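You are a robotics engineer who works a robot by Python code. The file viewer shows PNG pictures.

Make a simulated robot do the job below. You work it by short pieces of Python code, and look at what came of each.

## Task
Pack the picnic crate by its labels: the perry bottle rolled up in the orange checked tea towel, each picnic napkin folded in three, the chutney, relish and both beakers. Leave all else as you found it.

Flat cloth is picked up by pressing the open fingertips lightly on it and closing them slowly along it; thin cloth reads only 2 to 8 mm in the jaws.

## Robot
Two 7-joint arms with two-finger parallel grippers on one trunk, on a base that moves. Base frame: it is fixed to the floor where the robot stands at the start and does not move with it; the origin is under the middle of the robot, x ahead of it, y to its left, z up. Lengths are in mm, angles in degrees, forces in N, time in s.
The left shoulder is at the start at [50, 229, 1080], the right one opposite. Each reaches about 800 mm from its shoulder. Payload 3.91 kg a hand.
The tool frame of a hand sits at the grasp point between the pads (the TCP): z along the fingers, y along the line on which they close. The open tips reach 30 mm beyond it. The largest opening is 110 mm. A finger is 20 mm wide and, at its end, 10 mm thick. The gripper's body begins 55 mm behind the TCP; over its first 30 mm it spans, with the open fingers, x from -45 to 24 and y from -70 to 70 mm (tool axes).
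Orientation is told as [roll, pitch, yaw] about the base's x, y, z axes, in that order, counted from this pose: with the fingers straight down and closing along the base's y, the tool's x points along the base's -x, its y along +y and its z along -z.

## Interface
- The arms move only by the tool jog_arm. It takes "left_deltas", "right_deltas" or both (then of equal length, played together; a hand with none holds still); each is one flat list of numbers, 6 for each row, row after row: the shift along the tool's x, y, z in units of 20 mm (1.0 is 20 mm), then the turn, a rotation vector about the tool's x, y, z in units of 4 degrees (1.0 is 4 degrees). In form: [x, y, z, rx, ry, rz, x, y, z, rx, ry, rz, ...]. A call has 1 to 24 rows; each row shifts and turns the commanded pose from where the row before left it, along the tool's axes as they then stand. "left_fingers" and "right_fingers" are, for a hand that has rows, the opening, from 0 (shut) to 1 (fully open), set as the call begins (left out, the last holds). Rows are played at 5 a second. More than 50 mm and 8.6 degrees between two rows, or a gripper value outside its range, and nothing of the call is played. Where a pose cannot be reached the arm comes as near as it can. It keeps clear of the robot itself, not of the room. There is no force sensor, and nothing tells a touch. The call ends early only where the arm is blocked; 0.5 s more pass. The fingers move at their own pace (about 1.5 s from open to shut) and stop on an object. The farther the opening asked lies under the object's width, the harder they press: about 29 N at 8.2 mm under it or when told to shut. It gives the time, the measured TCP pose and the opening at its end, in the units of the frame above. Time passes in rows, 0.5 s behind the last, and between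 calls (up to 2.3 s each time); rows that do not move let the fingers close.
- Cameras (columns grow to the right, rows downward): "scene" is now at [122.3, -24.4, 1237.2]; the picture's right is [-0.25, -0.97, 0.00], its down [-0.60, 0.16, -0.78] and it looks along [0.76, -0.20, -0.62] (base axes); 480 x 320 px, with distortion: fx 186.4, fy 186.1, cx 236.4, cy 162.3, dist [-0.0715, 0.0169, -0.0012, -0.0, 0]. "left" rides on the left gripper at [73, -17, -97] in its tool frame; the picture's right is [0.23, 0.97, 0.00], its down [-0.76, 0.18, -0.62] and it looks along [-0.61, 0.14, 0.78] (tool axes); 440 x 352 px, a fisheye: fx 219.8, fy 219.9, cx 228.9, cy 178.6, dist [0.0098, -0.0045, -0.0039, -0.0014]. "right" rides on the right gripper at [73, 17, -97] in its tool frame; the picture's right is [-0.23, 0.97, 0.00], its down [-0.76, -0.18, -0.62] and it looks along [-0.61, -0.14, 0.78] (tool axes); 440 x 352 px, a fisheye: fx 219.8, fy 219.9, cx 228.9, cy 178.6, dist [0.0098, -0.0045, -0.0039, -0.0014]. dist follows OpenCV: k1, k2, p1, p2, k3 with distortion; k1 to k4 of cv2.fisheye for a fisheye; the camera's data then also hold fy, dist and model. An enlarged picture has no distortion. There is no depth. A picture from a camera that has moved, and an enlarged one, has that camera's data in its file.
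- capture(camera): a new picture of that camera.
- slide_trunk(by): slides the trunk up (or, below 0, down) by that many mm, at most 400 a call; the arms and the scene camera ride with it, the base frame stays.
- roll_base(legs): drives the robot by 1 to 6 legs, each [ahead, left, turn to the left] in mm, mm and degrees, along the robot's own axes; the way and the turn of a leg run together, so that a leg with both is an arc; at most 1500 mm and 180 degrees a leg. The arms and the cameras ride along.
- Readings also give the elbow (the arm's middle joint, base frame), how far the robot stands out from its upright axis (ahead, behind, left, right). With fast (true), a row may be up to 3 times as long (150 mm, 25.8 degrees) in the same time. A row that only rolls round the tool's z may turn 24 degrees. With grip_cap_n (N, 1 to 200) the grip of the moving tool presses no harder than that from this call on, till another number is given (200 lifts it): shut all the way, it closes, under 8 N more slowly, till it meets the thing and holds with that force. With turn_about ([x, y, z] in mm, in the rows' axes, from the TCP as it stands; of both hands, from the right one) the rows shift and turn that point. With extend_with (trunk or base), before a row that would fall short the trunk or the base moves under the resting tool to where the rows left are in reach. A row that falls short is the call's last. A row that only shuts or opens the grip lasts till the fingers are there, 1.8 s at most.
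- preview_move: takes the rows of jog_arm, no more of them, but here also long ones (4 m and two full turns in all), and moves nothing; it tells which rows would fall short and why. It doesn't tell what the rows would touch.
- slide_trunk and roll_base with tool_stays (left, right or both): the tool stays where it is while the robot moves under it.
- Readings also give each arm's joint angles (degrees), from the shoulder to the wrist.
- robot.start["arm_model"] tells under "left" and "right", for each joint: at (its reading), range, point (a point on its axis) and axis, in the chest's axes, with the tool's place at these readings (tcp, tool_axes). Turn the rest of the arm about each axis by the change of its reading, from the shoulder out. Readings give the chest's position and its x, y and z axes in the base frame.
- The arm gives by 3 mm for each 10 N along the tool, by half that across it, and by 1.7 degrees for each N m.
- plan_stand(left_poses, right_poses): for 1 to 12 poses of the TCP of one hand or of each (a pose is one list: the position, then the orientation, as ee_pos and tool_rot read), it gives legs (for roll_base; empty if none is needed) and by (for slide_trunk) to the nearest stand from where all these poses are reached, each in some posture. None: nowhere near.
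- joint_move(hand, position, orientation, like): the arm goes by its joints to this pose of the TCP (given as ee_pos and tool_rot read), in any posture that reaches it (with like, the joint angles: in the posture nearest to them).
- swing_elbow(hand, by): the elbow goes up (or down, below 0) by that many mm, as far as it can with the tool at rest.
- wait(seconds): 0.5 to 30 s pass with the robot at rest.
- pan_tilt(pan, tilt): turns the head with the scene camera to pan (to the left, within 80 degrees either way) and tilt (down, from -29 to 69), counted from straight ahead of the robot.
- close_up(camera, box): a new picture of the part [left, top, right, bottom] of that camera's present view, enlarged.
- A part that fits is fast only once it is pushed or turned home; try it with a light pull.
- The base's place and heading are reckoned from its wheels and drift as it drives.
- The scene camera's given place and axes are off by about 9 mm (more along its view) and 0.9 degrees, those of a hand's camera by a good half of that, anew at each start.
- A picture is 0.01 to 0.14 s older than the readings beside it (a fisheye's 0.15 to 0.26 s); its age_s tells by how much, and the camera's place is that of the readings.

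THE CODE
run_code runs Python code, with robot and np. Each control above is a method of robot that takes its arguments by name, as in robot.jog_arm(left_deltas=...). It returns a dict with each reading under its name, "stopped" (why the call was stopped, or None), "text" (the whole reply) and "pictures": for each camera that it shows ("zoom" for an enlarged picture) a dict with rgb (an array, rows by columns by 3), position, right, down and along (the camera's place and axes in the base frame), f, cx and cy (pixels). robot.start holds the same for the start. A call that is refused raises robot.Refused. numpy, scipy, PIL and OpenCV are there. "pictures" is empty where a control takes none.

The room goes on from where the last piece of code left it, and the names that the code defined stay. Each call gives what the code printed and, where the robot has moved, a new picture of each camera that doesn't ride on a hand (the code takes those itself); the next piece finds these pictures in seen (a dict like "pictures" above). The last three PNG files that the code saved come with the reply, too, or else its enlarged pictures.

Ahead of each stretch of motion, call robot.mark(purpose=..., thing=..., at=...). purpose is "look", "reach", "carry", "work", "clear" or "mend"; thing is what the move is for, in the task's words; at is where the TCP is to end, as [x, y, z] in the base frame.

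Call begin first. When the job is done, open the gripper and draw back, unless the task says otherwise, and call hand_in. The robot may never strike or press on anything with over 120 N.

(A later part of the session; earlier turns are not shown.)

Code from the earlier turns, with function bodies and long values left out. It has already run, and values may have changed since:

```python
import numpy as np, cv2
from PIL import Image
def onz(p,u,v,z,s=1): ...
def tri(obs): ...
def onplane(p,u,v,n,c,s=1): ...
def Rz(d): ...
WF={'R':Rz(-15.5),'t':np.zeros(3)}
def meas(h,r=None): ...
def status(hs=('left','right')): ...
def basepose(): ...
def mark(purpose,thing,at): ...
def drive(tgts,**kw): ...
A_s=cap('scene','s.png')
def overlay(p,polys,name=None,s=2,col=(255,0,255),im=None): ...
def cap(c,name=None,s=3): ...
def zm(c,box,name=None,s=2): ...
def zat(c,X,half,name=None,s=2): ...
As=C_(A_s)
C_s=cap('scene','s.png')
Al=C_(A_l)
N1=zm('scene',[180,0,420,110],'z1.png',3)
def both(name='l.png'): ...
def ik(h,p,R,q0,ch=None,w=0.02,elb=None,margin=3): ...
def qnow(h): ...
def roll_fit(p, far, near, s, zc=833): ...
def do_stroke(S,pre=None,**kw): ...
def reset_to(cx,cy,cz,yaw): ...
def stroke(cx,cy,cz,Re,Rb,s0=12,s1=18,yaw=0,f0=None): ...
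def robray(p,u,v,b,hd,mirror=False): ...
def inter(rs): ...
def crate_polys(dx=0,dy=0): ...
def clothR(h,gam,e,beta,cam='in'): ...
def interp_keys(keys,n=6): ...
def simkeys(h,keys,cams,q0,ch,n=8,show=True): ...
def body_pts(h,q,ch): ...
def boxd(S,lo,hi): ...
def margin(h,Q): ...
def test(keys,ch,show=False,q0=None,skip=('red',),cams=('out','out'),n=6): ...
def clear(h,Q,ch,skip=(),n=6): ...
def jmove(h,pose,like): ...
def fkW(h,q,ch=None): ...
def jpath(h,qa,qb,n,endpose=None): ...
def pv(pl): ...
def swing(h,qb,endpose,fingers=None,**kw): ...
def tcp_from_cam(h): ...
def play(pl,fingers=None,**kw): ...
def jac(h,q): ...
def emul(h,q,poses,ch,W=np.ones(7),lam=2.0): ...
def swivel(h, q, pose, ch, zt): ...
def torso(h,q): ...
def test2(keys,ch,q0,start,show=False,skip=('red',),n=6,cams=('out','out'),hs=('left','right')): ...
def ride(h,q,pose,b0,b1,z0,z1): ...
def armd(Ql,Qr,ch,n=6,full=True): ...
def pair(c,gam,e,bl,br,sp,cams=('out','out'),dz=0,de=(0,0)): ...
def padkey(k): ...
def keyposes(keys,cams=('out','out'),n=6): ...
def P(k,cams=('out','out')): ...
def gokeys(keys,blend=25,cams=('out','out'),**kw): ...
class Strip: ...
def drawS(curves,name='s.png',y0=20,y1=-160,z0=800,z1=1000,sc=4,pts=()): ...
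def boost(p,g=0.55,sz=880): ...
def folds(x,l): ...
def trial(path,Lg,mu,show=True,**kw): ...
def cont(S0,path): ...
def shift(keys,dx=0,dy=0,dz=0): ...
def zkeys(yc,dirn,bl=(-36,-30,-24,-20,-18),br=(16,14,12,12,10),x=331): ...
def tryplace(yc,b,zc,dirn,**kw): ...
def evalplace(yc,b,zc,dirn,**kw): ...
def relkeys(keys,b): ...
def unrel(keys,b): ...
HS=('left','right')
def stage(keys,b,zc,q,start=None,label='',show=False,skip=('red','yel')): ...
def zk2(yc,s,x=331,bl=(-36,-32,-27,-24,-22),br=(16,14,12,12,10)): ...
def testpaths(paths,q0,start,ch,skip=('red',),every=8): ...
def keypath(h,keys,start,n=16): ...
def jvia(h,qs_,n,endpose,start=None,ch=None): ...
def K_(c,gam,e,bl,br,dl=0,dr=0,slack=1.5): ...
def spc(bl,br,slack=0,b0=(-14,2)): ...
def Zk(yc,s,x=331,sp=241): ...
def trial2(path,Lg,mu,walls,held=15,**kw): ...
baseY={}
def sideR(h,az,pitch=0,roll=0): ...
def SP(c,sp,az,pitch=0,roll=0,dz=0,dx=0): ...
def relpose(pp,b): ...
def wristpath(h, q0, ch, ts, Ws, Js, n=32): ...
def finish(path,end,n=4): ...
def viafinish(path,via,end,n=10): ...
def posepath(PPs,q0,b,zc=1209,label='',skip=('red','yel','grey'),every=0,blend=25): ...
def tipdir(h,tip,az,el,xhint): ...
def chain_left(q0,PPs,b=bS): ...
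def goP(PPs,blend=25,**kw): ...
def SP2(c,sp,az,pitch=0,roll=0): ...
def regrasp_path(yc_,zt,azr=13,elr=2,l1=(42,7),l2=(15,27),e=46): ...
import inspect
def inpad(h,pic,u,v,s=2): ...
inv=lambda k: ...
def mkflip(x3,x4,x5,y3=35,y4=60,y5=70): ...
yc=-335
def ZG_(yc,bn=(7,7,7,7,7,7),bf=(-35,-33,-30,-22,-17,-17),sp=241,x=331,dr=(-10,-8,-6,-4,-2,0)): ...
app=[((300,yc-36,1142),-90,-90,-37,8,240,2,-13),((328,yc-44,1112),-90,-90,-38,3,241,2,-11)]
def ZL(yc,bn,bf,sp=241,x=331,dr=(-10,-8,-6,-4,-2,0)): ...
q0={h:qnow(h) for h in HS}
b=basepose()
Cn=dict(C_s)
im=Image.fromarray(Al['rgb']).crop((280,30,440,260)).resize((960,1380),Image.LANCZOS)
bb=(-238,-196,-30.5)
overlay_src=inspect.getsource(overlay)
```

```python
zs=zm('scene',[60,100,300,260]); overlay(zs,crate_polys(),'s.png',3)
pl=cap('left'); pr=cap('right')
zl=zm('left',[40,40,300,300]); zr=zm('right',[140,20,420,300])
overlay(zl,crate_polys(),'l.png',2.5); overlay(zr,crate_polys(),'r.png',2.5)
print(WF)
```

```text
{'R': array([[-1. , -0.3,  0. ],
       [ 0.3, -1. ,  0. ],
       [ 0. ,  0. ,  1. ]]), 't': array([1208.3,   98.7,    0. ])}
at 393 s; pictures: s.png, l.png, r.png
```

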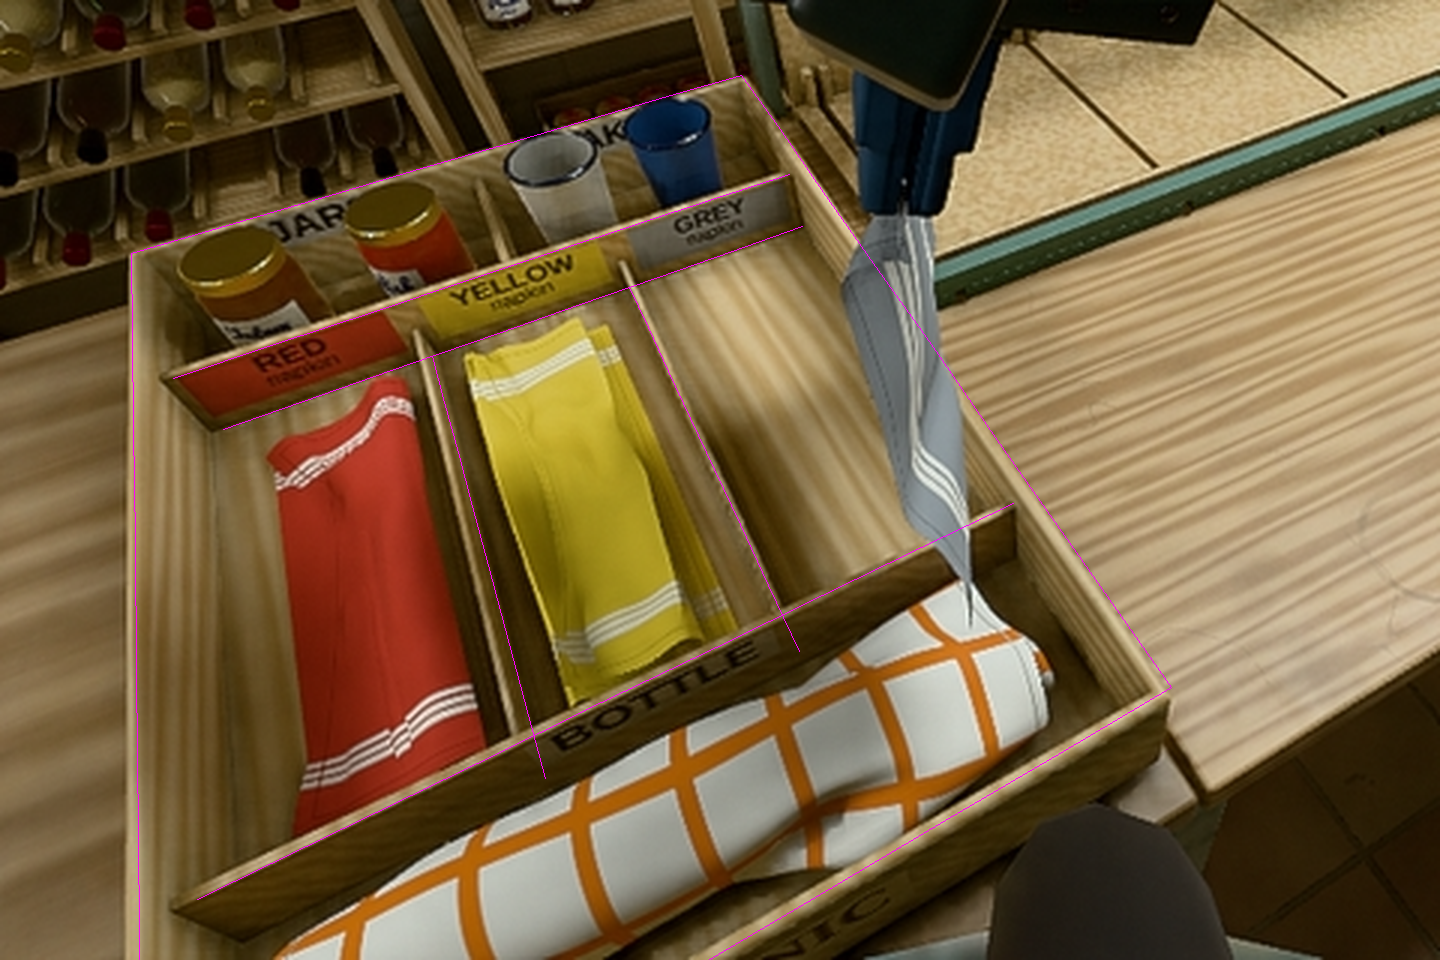

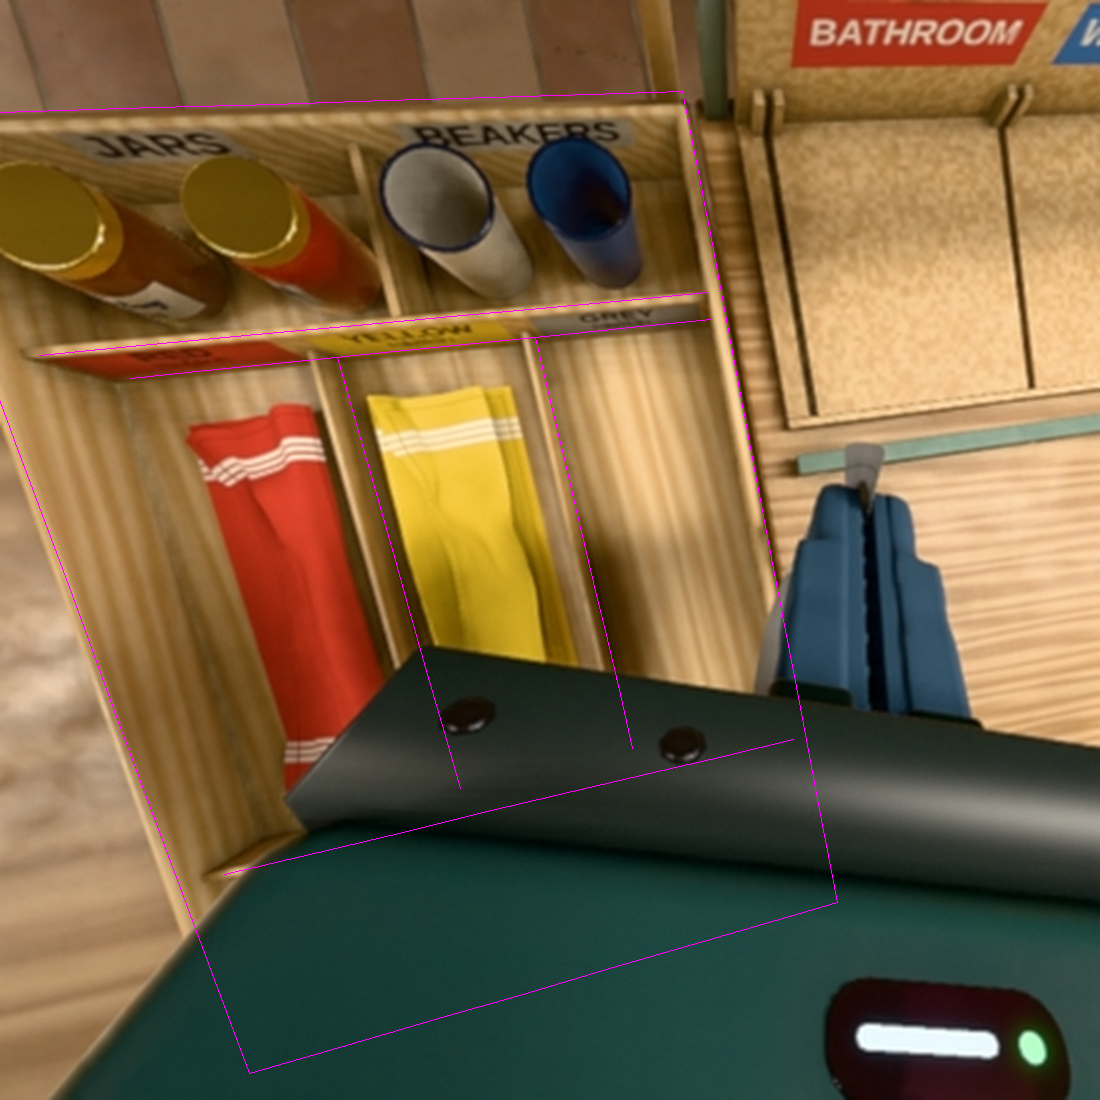

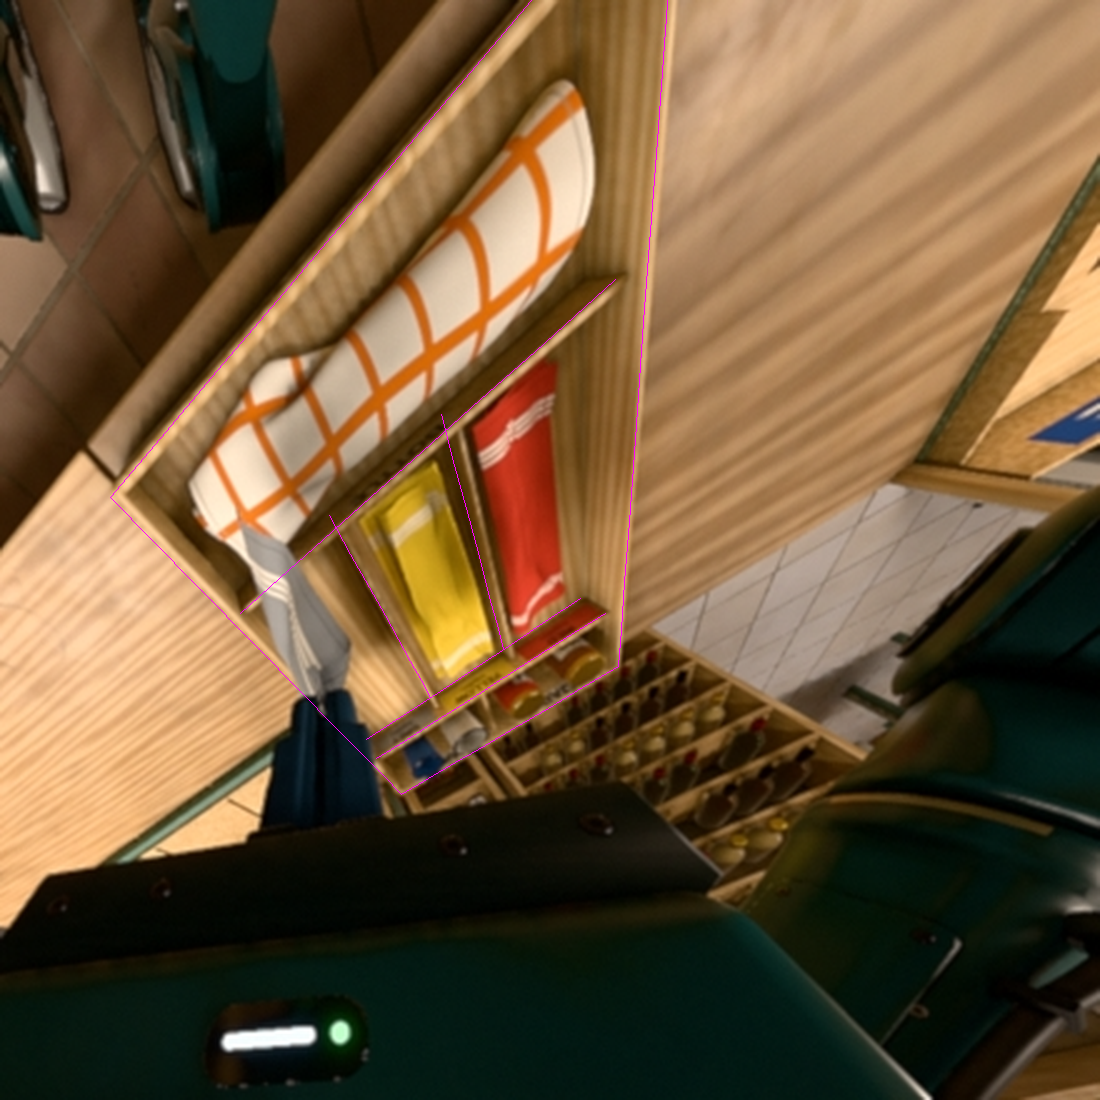

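```python
print('divider top far',tri([(zs,624,262,3),(zl,527,335,2.5)]))
print('back divider/wall',tri([(zs,789,177,3),(zl,704,296,2.5)]))
print('outer corner',tri([(zs,744,76,3),(zl,686,103,2.5)]))
print('front divider/wall',tri([(zs,1011,506,3),(zr,245,605,2.5)]))
print('front outer corner',tri([(zs,1169,690,3),(zr,115,497,2.5)]))
for z in (830,840): print('div near',onz(zs,783,610,z,3))
b=basepose(); q0={h:qnow(h) for h in HS}; st={h:meas(h) for h in HS}
yc=-334
app=[((240,-377,1146),-103,-89,-35,12,240,2,-13),((300,yc-36,1140),-92,-90,-37,6,240,2,-12),((328,yc-42,1108),-90,-90,-37,1,241,2,-8)]
qA=stage(app,b,1209,q0,start=st,label='approach',show=True)
q1=stage(ZL(yc,(2,1,1,1,1,4),(-35,-33,-28,-21,-17,-18)),b,1209,qA,show=True)
```

```text
divider top far (array([ 495.5, -274.7,  838.8]), [0.1, 0.1])
back divider/wall (array([ 502.2, -402. ,  858.2]), [0.8, 0.8])
outer corner (array([ 613.8, -413. ,  877.7]), [0.4, 0.4])
front divider/wall (array([ 153.8, -392.8,  879.1]), [3.3, 3.3])
front outer corner (array([  31.1, -412.7,  865.5]), [0.9, 0.9])
div near [ 186.7 -272.9  830. ]
div near [ 180.5 -272.6  840. ]
-- approach
left err 0 jump 2 torso 92 margin [ 79.  44.  74.  60. 110.  16.  63.] {'rail': (21, 2.0, 13)}
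     0 [  91.   23.  -69.   84.   54.  -99. -109.] [ 227.  -85. 1219.]
     1 [  91.   23.  -71.   74.   49.  -97. -108.] [ 227.  -84. 1221.]
     2 [  89.   21.  -73.   67.   47.  -92. -109.] [ 226.  -93. 1209.]
right err 0 jump 4 torso 52 margin [74. 24. 73. 41. 68. 14. 98.] {}
     0 [ 96.  14. -68. 103.  93. -96.  74.] [ -82. -619. 1246.]
     1 [ 95.   7. -69.  81.  96. -99.  48.] [ -59. -590. 1243.]
     2 [  95.    1.  -74.   68.   94. -101.   38.] [ -40. -560. 1240.]
  arms (25, 2.0, (5, 8))
-- 
left err 0 jump 12 torso 62 margin [ 84.  30.  74.  28. 108.  25.  47.] {'rail': (25, 0.0, 13), 'wallR': (18, 3.0, 10), 'floor': (17, 4.0, 10)}
     0 [  86.   18.  -73.   60.   48.  -89. -111.] [ 220. -111. 1195.]
     1 [  82.   26.  -72.   67.   52.  -90. -112.] [ 229.  -66. 1177.]
     2 [  76.   35.  -71.   71.   56.  -87. -116.] [ 228.  -17. 1150.]
     3 [  75.    7.  -73.   30.   56.  -75. -125.] [ 191. -162. 1137.]
     4 [  63.   28.  -70.   57.   56.  -64. -118.] [ 208.  -42. 1086.]
right err 0 jump 3 torso 16 margin [ 79.   8.  47.  57.  72.  17. 125.] {'wallR': (18, 3.0, 10), 'divB': (19, 4.0, 11), 'roll': (23, 4.0, 11), 'floor': (17, 4.0, 10)}
     0 [ 91.   3. -76.  69.  92. -98.  36.] [ -45. -571. 1218.]
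     1 [ 88.  -3. -79.  70.  89. -95.  42.] [ -29. -540. 1204.]
     2 [ 84. -12. -85.  66.  84. -90.  46.] [ -15. -497. 1178.]
     3 [ 77.   1. -90.  68.  79. -83.  36.] [ -45. -556. 1141.]
     4 [  73.  -15. -100.   59.   68.  -81.   47.] [ -22. -474. 1118.]
  arms (38, 0.0, (5, 5))
at 393 s; pictures: none, as the robot has not moved
```

```python
yc=-338
app=[((240,-377,1146),-103,-89,-35,12,240,2,-13),((300,yc-36,1140),-92,-90,-37,6,240,2,-12),((328,yc-38,1108),-90,-90,-37,1,241,2,-8),((331,yc-42,1085),-90,-90,-34,1,241.5,2,-6)]
mark('carry','grey picnic napkin',(435,yc-42,1110))
r=gokeys(app,step=22,astep=5,hold=2)
zs=zm('scene',[130,110,250,230]); 
zs=zat('scene',np.array([[300,yc-20,900.]]),75); overlay(zs,crate_polys(),'s.png',3)
a,b_=both('l.png')
```

```text
t=395.0 left pos [ 433.3 -379.7 1108.2] rpy [   2.6   34.  -178.6] err [-1.7 -0.6 -1.7] [-0.2 -0.  -0.1] w 1.7 q [  87.2   20.   -71.9   64.    48.1  -90.9 -110.4] elb [ 224.5 -100.2 1196. ]
t=395.0 right pos [ 210.  -381.9 1113.4] rpy [ 6.4 -1.  -0.1] err [ 0.3  1.2 -1.4] [ 0.4 -0.   0. ] w 1.8 q [  92.8    0.3  -74.8   67.7   91.3 -100.6   37.5] elb [ -36.9 -559.  1224.9]
at 395 s; pictures: scene, s.png, l.png
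```

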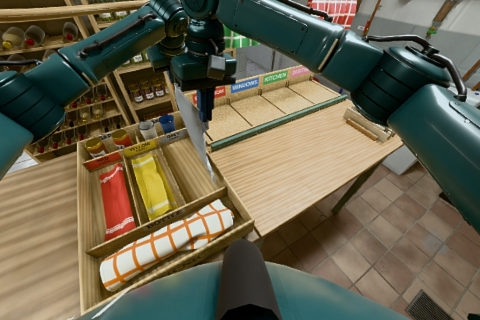

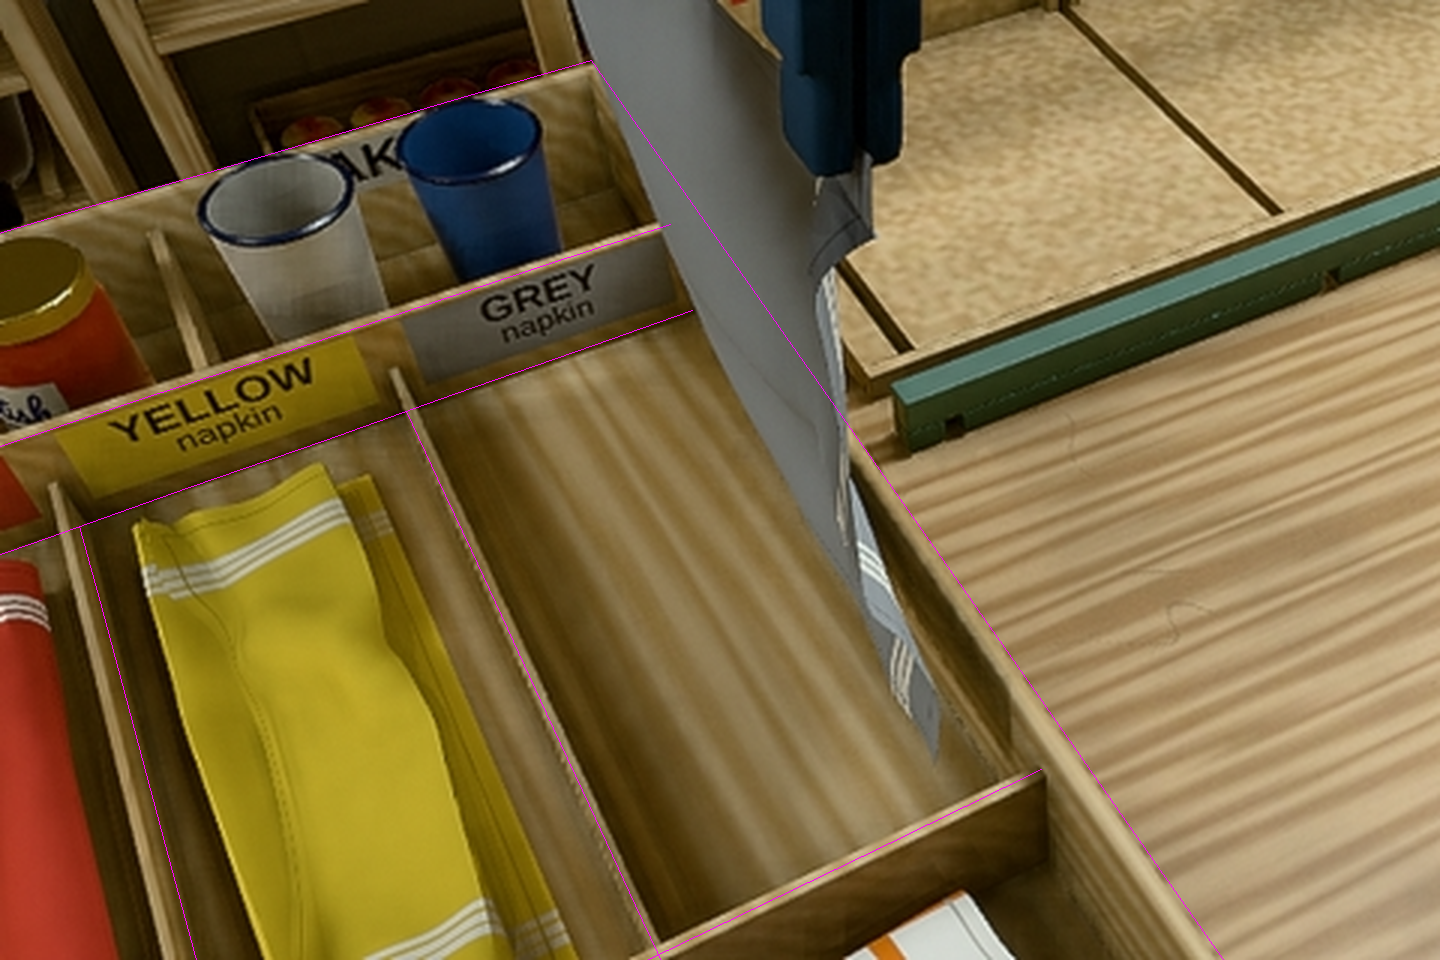

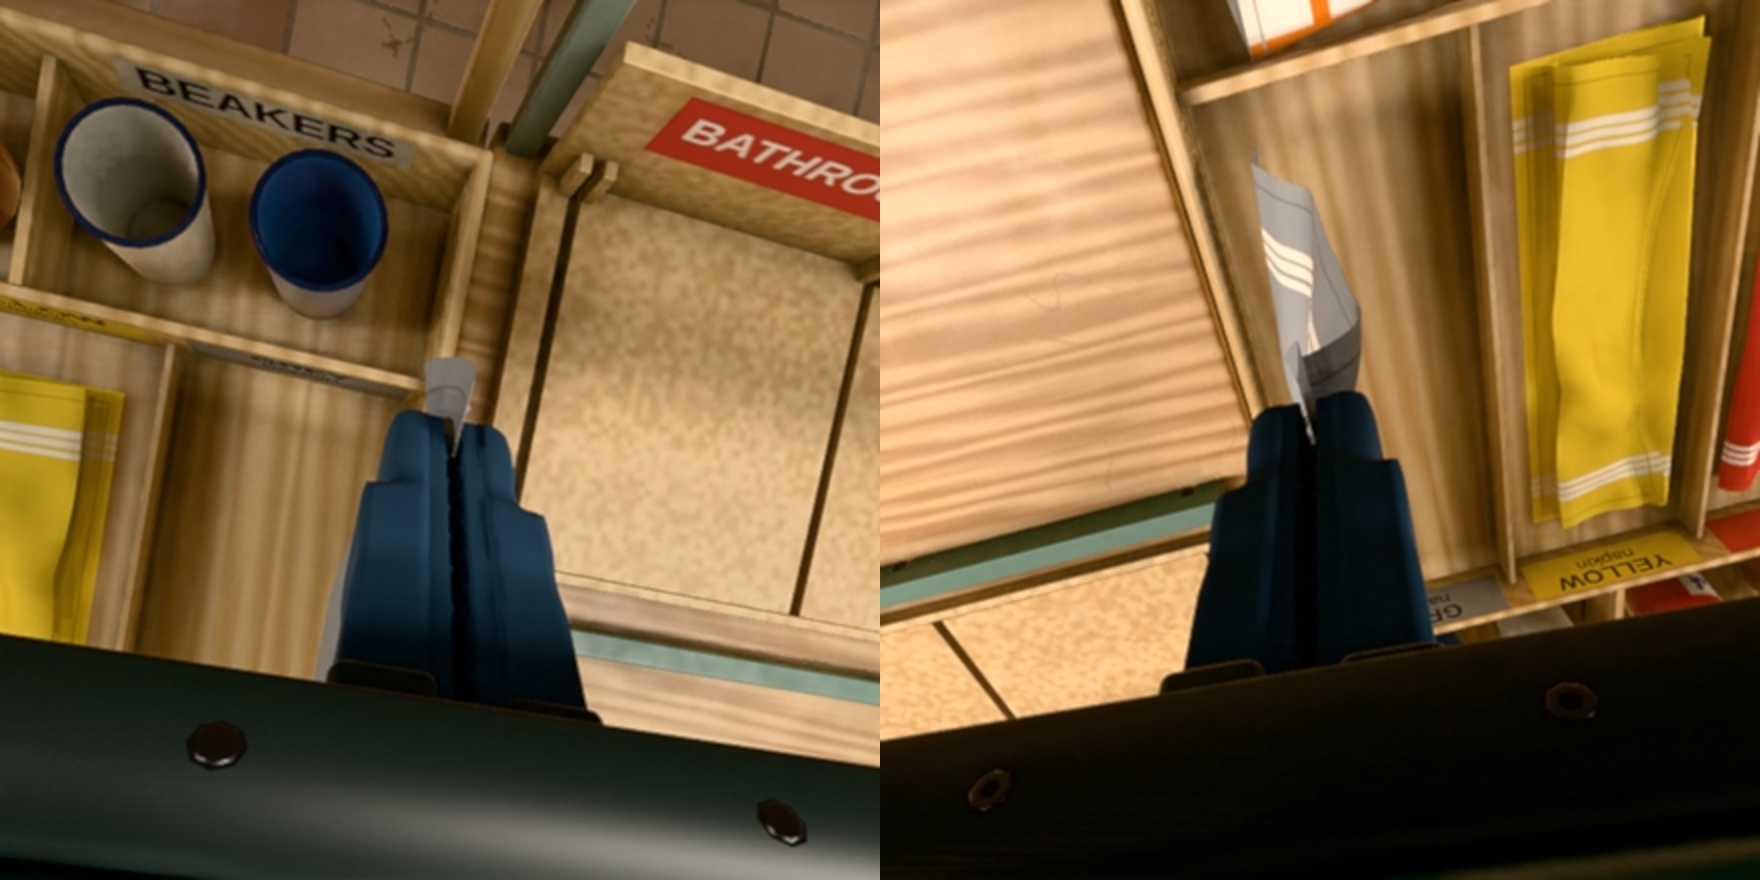

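```python
zs=zm('scene',[150,70,250,205]); print(zs['rgb'].shape)
s1=zm('scene',[165,125,240,195]); s2=zm('scene',[160,75,235,145])
print(s1['rgb'].shape,s2['rgb'].shape)
boost(s1,sz=1200).save('s.png'); boost(s2,sz=1200).save('s2.png')
r1=zm('right',[185,80,285,180]); boost(r1,sz=1100).save('r.png')
```

```text
(320, 480, 3)
(320, 480, 3) (320, 480, 3)
at 395 s; pictures: s.png, s2.png, r.png
```

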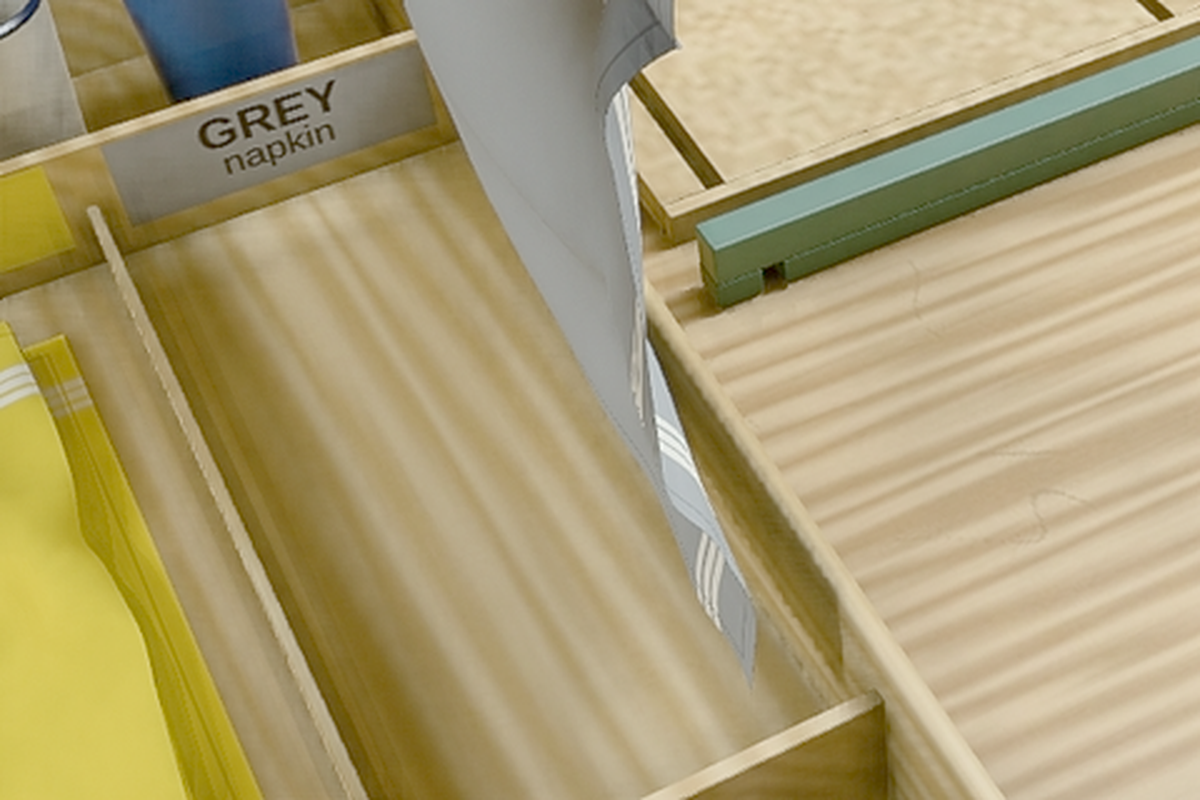

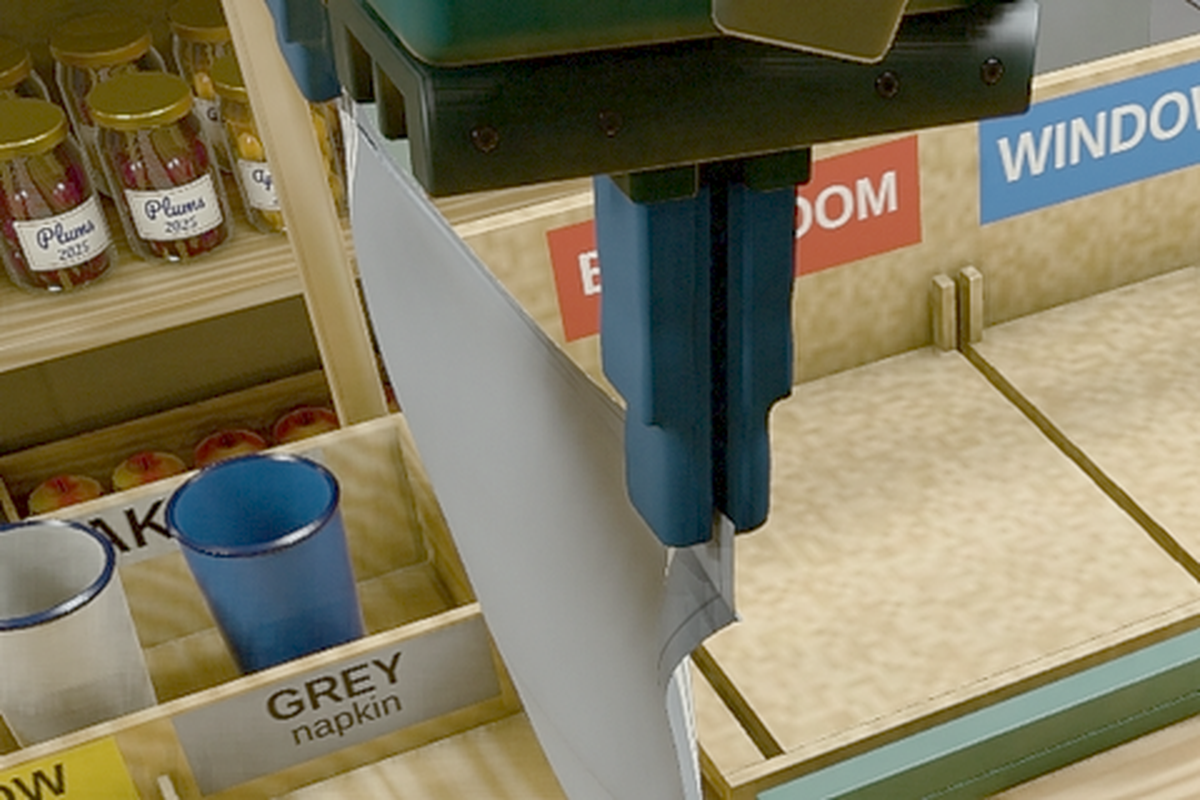

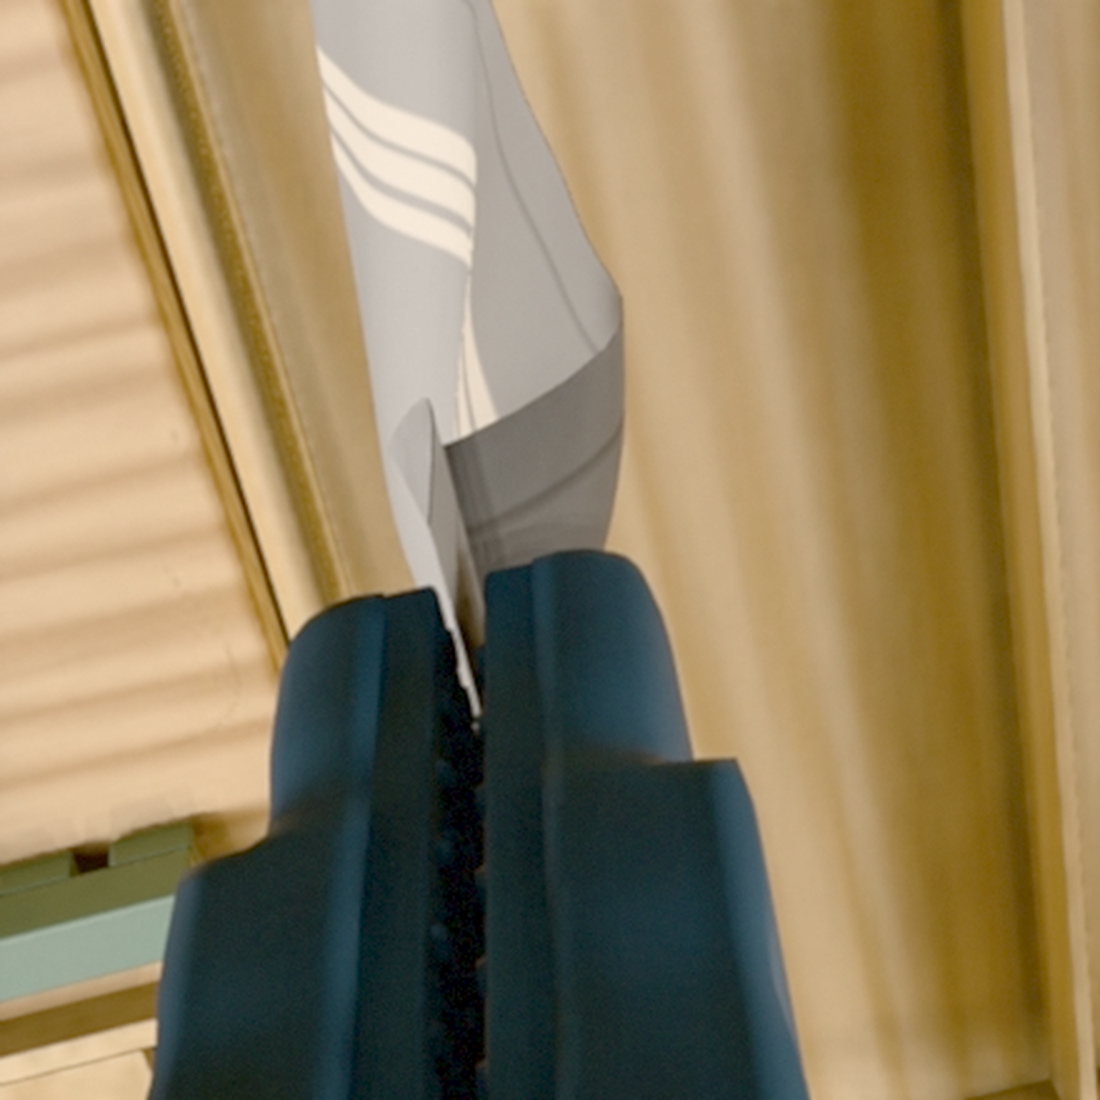

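```python
r2=zm('right',[170,60,270,160]); boost(r2,sz=1100).save('r.png')
l2=zm('left',[150,130,290,270]); boost(l2,sz=1100).save('l.png')
for h in HS:
    p,R=meas(h); print(h,p+30*R[:,2])
for uv in [(752,690),(718,630),(697,595),(663,500),(600,395),(540,290),(470,160),(420,50)]:
    print(uv,[onplane(s1,*uv,(0,1,0),y,2.5).round() for y in (-375,-380,-385)])
```

```text
left [ 450.  -380.7 1083.4]
right [ 210.5 -378.5 1083.6]
(752, 690) [array([ 186., -375.,  857.]), array([ 199., -380.,  837.]), array([ 213., -385.,  816.])]
(718, 630) [array([ 206., -375.,  861.]), array([ 220., -380.,  841.]), array([ 235., -385.,  820.])]
(697, 595) [array([ 219., -375.,  862.]), array([ 234., -380.,  842.]), array([ 249., -385.,  822.])]
(663, 500) [array([ 235., -375.,  887.]), array([ 251., -380.,  868.]), array([ 266., -385.,  849.])]
(600, 395) [array([ 276., -375.,  892.]), array([ 294., -380.,  873.]), array([ 311., -385.,  854.])]
(540, 290) [array([ 317., -375.,  900.]), array([ 336., -380.,  881.]), array([ 355., -385.,  862.])]
(470, 160) [array([ 365., -375.,  914.]), array([ 386., -380.,  896.]), array([ 407., -385.,  878.])]
(420, 50) [array([ 396., -375.,  935.]), array([ 418., -380.,  918.]), array([ 440., -385.,  901.])]
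at 395 s; pictures: r.png, l.png
```

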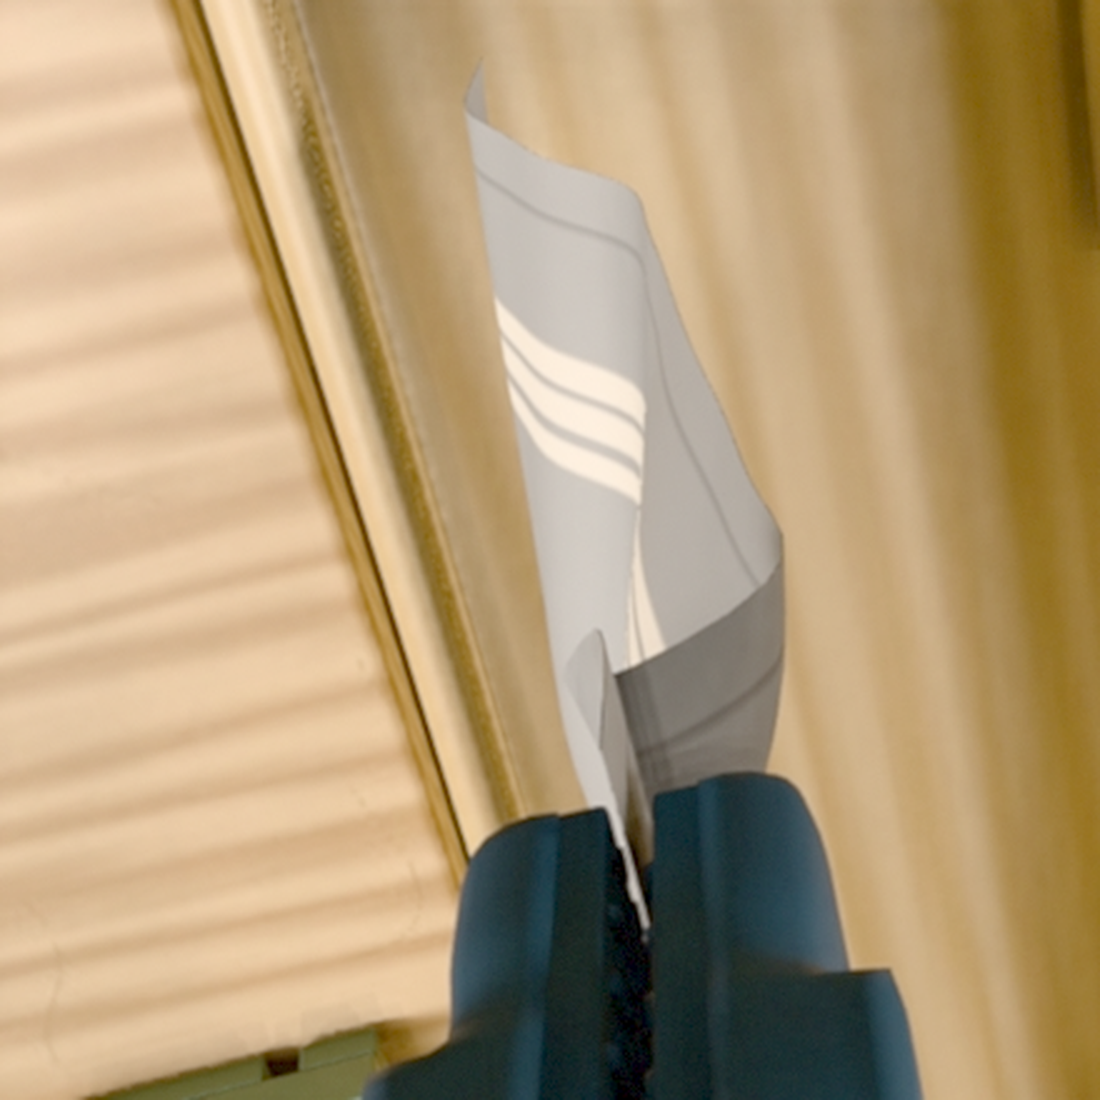

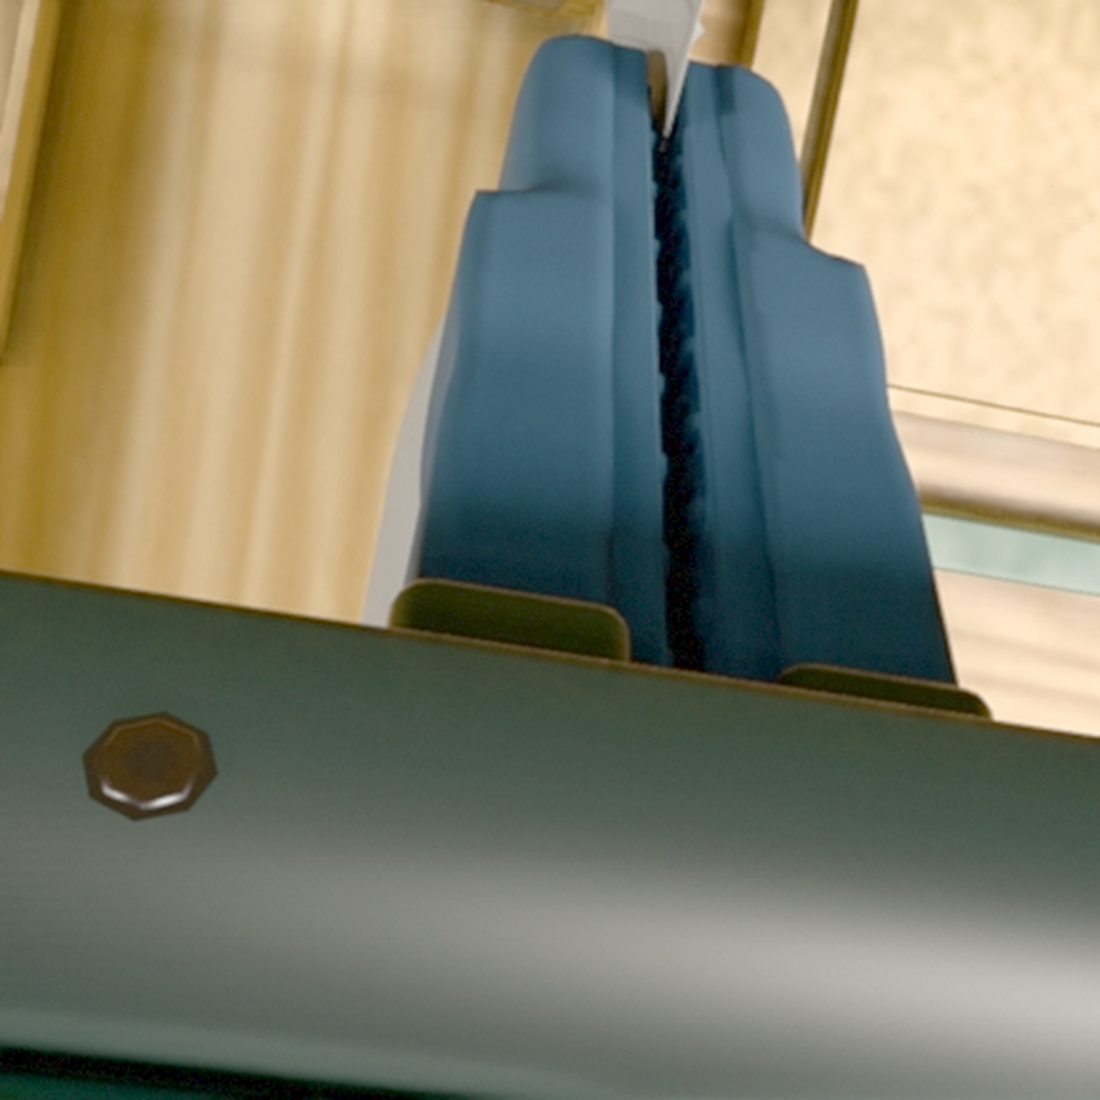

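```python
for nm,(a_,b_) in {'corner':((752,690),(482,60)),'bend2':((756,612),(467,108)),'bend':((664,478),(633,192)),'kink':((598,112),(783,545)),'loop':((682,46),(598,630))}.items():
    print(nm,tri([(s1,*a_,2.5),(r2,*b_,2.5)]))
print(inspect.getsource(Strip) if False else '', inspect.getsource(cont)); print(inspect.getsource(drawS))
print([ (k,getattr(baseY[16],k)) for k in vars(baseY[16]) if np.isscalar(getattr(baseY[16],k))])
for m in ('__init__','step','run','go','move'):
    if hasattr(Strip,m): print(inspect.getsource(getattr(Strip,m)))
```

```text
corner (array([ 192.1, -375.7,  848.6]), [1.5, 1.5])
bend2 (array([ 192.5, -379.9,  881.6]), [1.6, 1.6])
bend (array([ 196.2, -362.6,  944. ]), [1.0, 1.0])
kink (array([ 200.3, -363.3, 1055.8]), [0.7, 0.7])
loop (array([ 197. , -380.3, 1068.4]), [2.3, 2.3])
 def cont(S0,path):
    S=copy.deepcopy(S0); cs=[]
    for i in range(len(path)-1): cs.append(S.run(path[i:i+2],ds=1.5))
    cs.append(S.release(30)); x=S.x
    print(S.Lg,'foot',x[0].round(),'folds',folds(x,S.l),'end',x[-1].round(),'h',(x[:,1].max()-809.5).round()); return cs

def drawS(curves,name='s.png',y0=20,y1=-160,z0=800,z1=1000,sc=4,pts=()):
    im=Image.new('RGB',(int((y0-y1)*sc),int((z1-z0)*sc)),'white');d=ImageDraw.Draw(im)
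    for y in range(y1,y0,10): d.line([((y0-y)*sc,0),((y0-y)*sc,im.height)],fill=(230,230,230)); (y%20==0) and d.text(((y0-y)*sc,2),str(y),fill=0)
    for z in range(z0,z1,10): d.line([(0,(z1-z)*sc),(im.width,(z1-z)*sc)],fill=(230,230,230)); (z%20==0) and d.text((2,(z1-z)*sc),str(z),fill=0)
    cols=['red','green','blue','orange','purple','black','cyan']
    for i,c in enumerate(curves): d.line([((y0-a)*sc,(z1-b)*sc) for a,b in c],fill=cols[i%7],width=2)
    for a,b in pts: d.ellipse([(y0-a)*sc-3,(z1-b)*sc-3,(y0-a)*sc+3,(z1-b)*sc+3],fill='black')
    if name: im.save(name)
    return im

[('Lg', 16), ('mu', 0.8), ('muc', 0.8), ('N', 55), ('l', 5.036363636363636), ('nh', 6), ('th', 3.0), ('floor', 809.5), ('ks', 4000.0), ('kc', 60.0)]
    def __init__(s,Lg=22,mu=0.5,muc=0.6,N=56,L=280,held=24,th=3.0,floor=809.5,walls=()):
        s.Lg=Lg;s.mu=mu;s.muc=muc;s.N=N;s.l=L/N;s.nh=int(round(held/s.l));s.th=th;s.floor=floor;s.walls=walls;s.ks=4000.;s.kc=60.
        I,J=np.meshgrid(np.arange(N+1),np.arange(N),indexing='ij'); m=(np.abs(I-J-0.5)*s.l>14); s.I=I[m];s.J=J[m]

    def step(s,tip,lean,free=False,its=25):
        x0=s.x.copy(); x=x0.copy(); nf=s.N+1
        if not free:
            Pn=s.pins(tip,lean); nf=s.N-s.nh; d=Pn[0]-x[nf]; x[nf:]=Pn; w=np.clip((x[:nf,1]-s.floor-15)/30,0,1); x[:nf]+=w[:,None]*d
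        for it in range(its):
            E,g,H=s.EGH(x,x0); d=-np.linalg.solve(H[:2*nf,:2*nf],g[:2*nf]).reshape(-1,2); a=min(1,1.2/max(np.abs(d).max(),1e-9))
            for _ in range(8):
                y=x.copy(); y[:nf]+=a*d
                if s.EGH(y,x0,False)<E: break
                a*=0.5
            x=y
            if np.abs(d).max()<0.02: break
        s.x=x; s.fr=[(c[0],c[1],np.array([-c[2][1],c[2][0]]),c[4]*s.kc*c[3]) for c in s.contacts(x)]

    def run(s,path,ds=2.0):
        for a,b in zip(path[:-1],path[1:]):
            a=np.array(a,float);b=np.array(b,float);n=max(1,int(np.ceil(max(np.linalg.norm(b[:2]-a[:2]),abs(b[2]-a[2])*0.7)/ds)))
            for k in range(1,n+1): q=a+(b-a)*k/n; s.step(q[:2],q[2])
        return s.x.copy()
at 395 s; pictures: none, as the robot has not moved
```

```python
b=basepose(); q0={h:qnow(h) for h in HS}; st={h:meas(h) for h in HS}
yc=-335; sp=241.5
br1=[((331,yc-50,1055),-90,-90,-31,1,sp,2,-4),((331,yc-21,1041),-90,-90,-29,1,sp,1,-2),((331,yc-3,1023),-90,-90,-27,1,sp,0,0)]
for eF,bn in ((-80,3),(-65,3),(-55,3),(-65,8),(-55,10)):
    rest=[((331,yc+49,969),-90,-90,-21,1,sp,0,0),((331,yc-58,887),-90,-90,-19,1,sp,0,0),((331,yc-25,872),-90,(-90+eF)/2,-17,bn,sp,0,0),((331,yc+25,832),-90,eF,-15,bn,sp,0,0)]
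    q1=stage(br1+rest,b,1209,q0,start=st,label=str((eF,bn))); print({h:q1[h].round() for h in HS})
```

```text
-- (-80, 3)
left err 0 jump 11 torso 60 margin [ 85.  29.  74.  28. 105.  25.  49.] {'rail': (32, 0.0, 13), 'wallR': (11, 4.0, 10), 'floor': (19, 6.0, 10)}
right err 0 jump 3 torso 13 margin [ 80.   7.  48.  55.  75.  16. 125.] {'wallR': (11, 4.0, 10), 'divB': (20, 6.0, 11), 'roll': (24, 5.7, 11), 'floor': (19, 6.0, 10)}
  arms (37, 4.0, (3, 5))
{'left': array([  63.,   28.,  -68.,   55.,   59.,  -66., -122.]), 'right': array([ 72., -16., -99.,  57.,  68., -83.,  47.])}
-- (-65, 3)
left err 0 jump 11 torso 60 margin [85. 29. 74. 28. 98. 25. 47.] {'rail': (32, 0.0, 13), 'wallR': (11, 4.0, 10), 'floor': (18, 6.0, 10)}
right err 29 jump 25 torso -7 margin [ 80.   2.  44.  48.  75.  15. 124.] {'wallR': (11, 4.0, 10), 'divB': (12, 6.0, 11), 'roll': (16, 6.0, 31), 'floor': (17, 6.0, 10)}
  arms (37, 4.0, (3, 5))
{'left': array([  56.,   35.,  -62.,   62.,   66.,  -54., -125.]), 'right': array([  61.,  -22.,  -87.,   50.,   41., -100.,   44.])}
-- (-55, 3)
left err 0 jump 11 torso 60 margin [85. 29. 74. 28. 91. 25. 40.] {'rail': (32, 0.0, 13), 'wallR': (11, 4.0, 10), 'back': (35, 6.0, 13), 'floor': (17, 6.0, 10)}
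right err 64 jump 16 torso -7 margin [ 80.   2.  44.  47.  75.   9. 123.] {'wallR': (11, 4.0, 10), 'divB': (2, 6.0, 11), 'roll': (7, 6.0, 11), 'floor': (20, 6.0, 10)}
  arms (37, 4.0, (3, 5))
{'left': array([  51.,   38.,  -57.,   64.,   73.,  -46., -132.]), 'right': array([  60.,  -22.,  -88.,   49.,   38., -106.,   46.])}
-- (-65, 8)
left err 0 jump 11 torso 60 margin [85. 29. 74. 28. 98. 25. 47.] {'rail': (32, 0.0, 13), 'wallR': (11, 4.0, 10), 'floor': (18, 6.0, 10)}
right err 4 jump 25 torso -8 margin [ 80.   2.  42.  53.  75.  16. 119.] {'wallR': (11, 4.0, 10), 'divB': (14, 6.0, 11), 'roll': (9, 6.0, 31), 'floor': (18, 6.0, 10)}
  arms (37, 4.0, (3, 5))
{'left': array([  56.,   35.,  -62.,   62.,   66.,  -54., -125.]), 'right': array([ 60., -22., -88.,  55.,  36., -98.,  45.])}
-- (-55, 10)
left err 0 jump 11 torso 60 margin [85. 29. 74. 28. 91. 25. 40.] {'rail': (32, 0.0, 13), 'wallR': (11, 4.0, 10), 'back': (35, 6.0, 13), 'floor': (17, 6.0, 10)}
right err 18 jump 19 torso -13 margin [ 80.   2.  41.  54.  75.  12. 117.] {'wallR': (11, 4.0, 10), 'divB': (3, 6.0, 11), 'roll': (-6, 6.0, 31), 'floor': (17, 6.0, 10)}
  arms (37, 4.0, (3, 5))
{'left': array([  51.,   38.,  -57.,   64.,   73.,  -46., -132.]), 'right': array([  55.,  -22.,  -89.,   58.,   25., -103.,   45.])}
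at 395 s; pictures: none, as the robot has not moved
```

```python
sp=241
br1=[((331,yc-50,1056),-90,-90,-31,1,sp,2,-4),((331,yc-21,1041),-90,-90,-28,1,sp,1,-2),((331,yc-1,1021),-90,-90,-25,1,sp,0,0)]
mark('work','grey picnic napkin',(438,yc-1,1048))
r=gokeys(br1,step=8,astep=3,blend=12,hold=1)
s1=zm('scene',[140,105,235,200]); boost(s1,sz=1440).save('s.png')
a,b_=both('l.png')
```

```text
t=398.4 left pos [ 436.2 -333.9 1047.7] rpy [  0.3  25.2 180. ] err [-2.6  2.1 -0.5] [-0.3 -0.2 -0.1] w 1.7 q [  81.2   25.9  -70.3   66.    52.9  -90.8 -114.2] elb [ 228.6  -67.1 1168.9]
t=398.4 right pos [ 210.3 -336.8 1049.9] rpy [ 0.2 -0.8 -0.1] err [ 0.3 -0.8 -1.1] [ 0.2  0.2 -0.1] w 1.8 q [ 89.2  -6.  -82.   68.5  85.9 -96.5  43.4] elb [ -21.9 -528.6 1202.5]
at 399 s; pictures: scene, s.png, l.png
```

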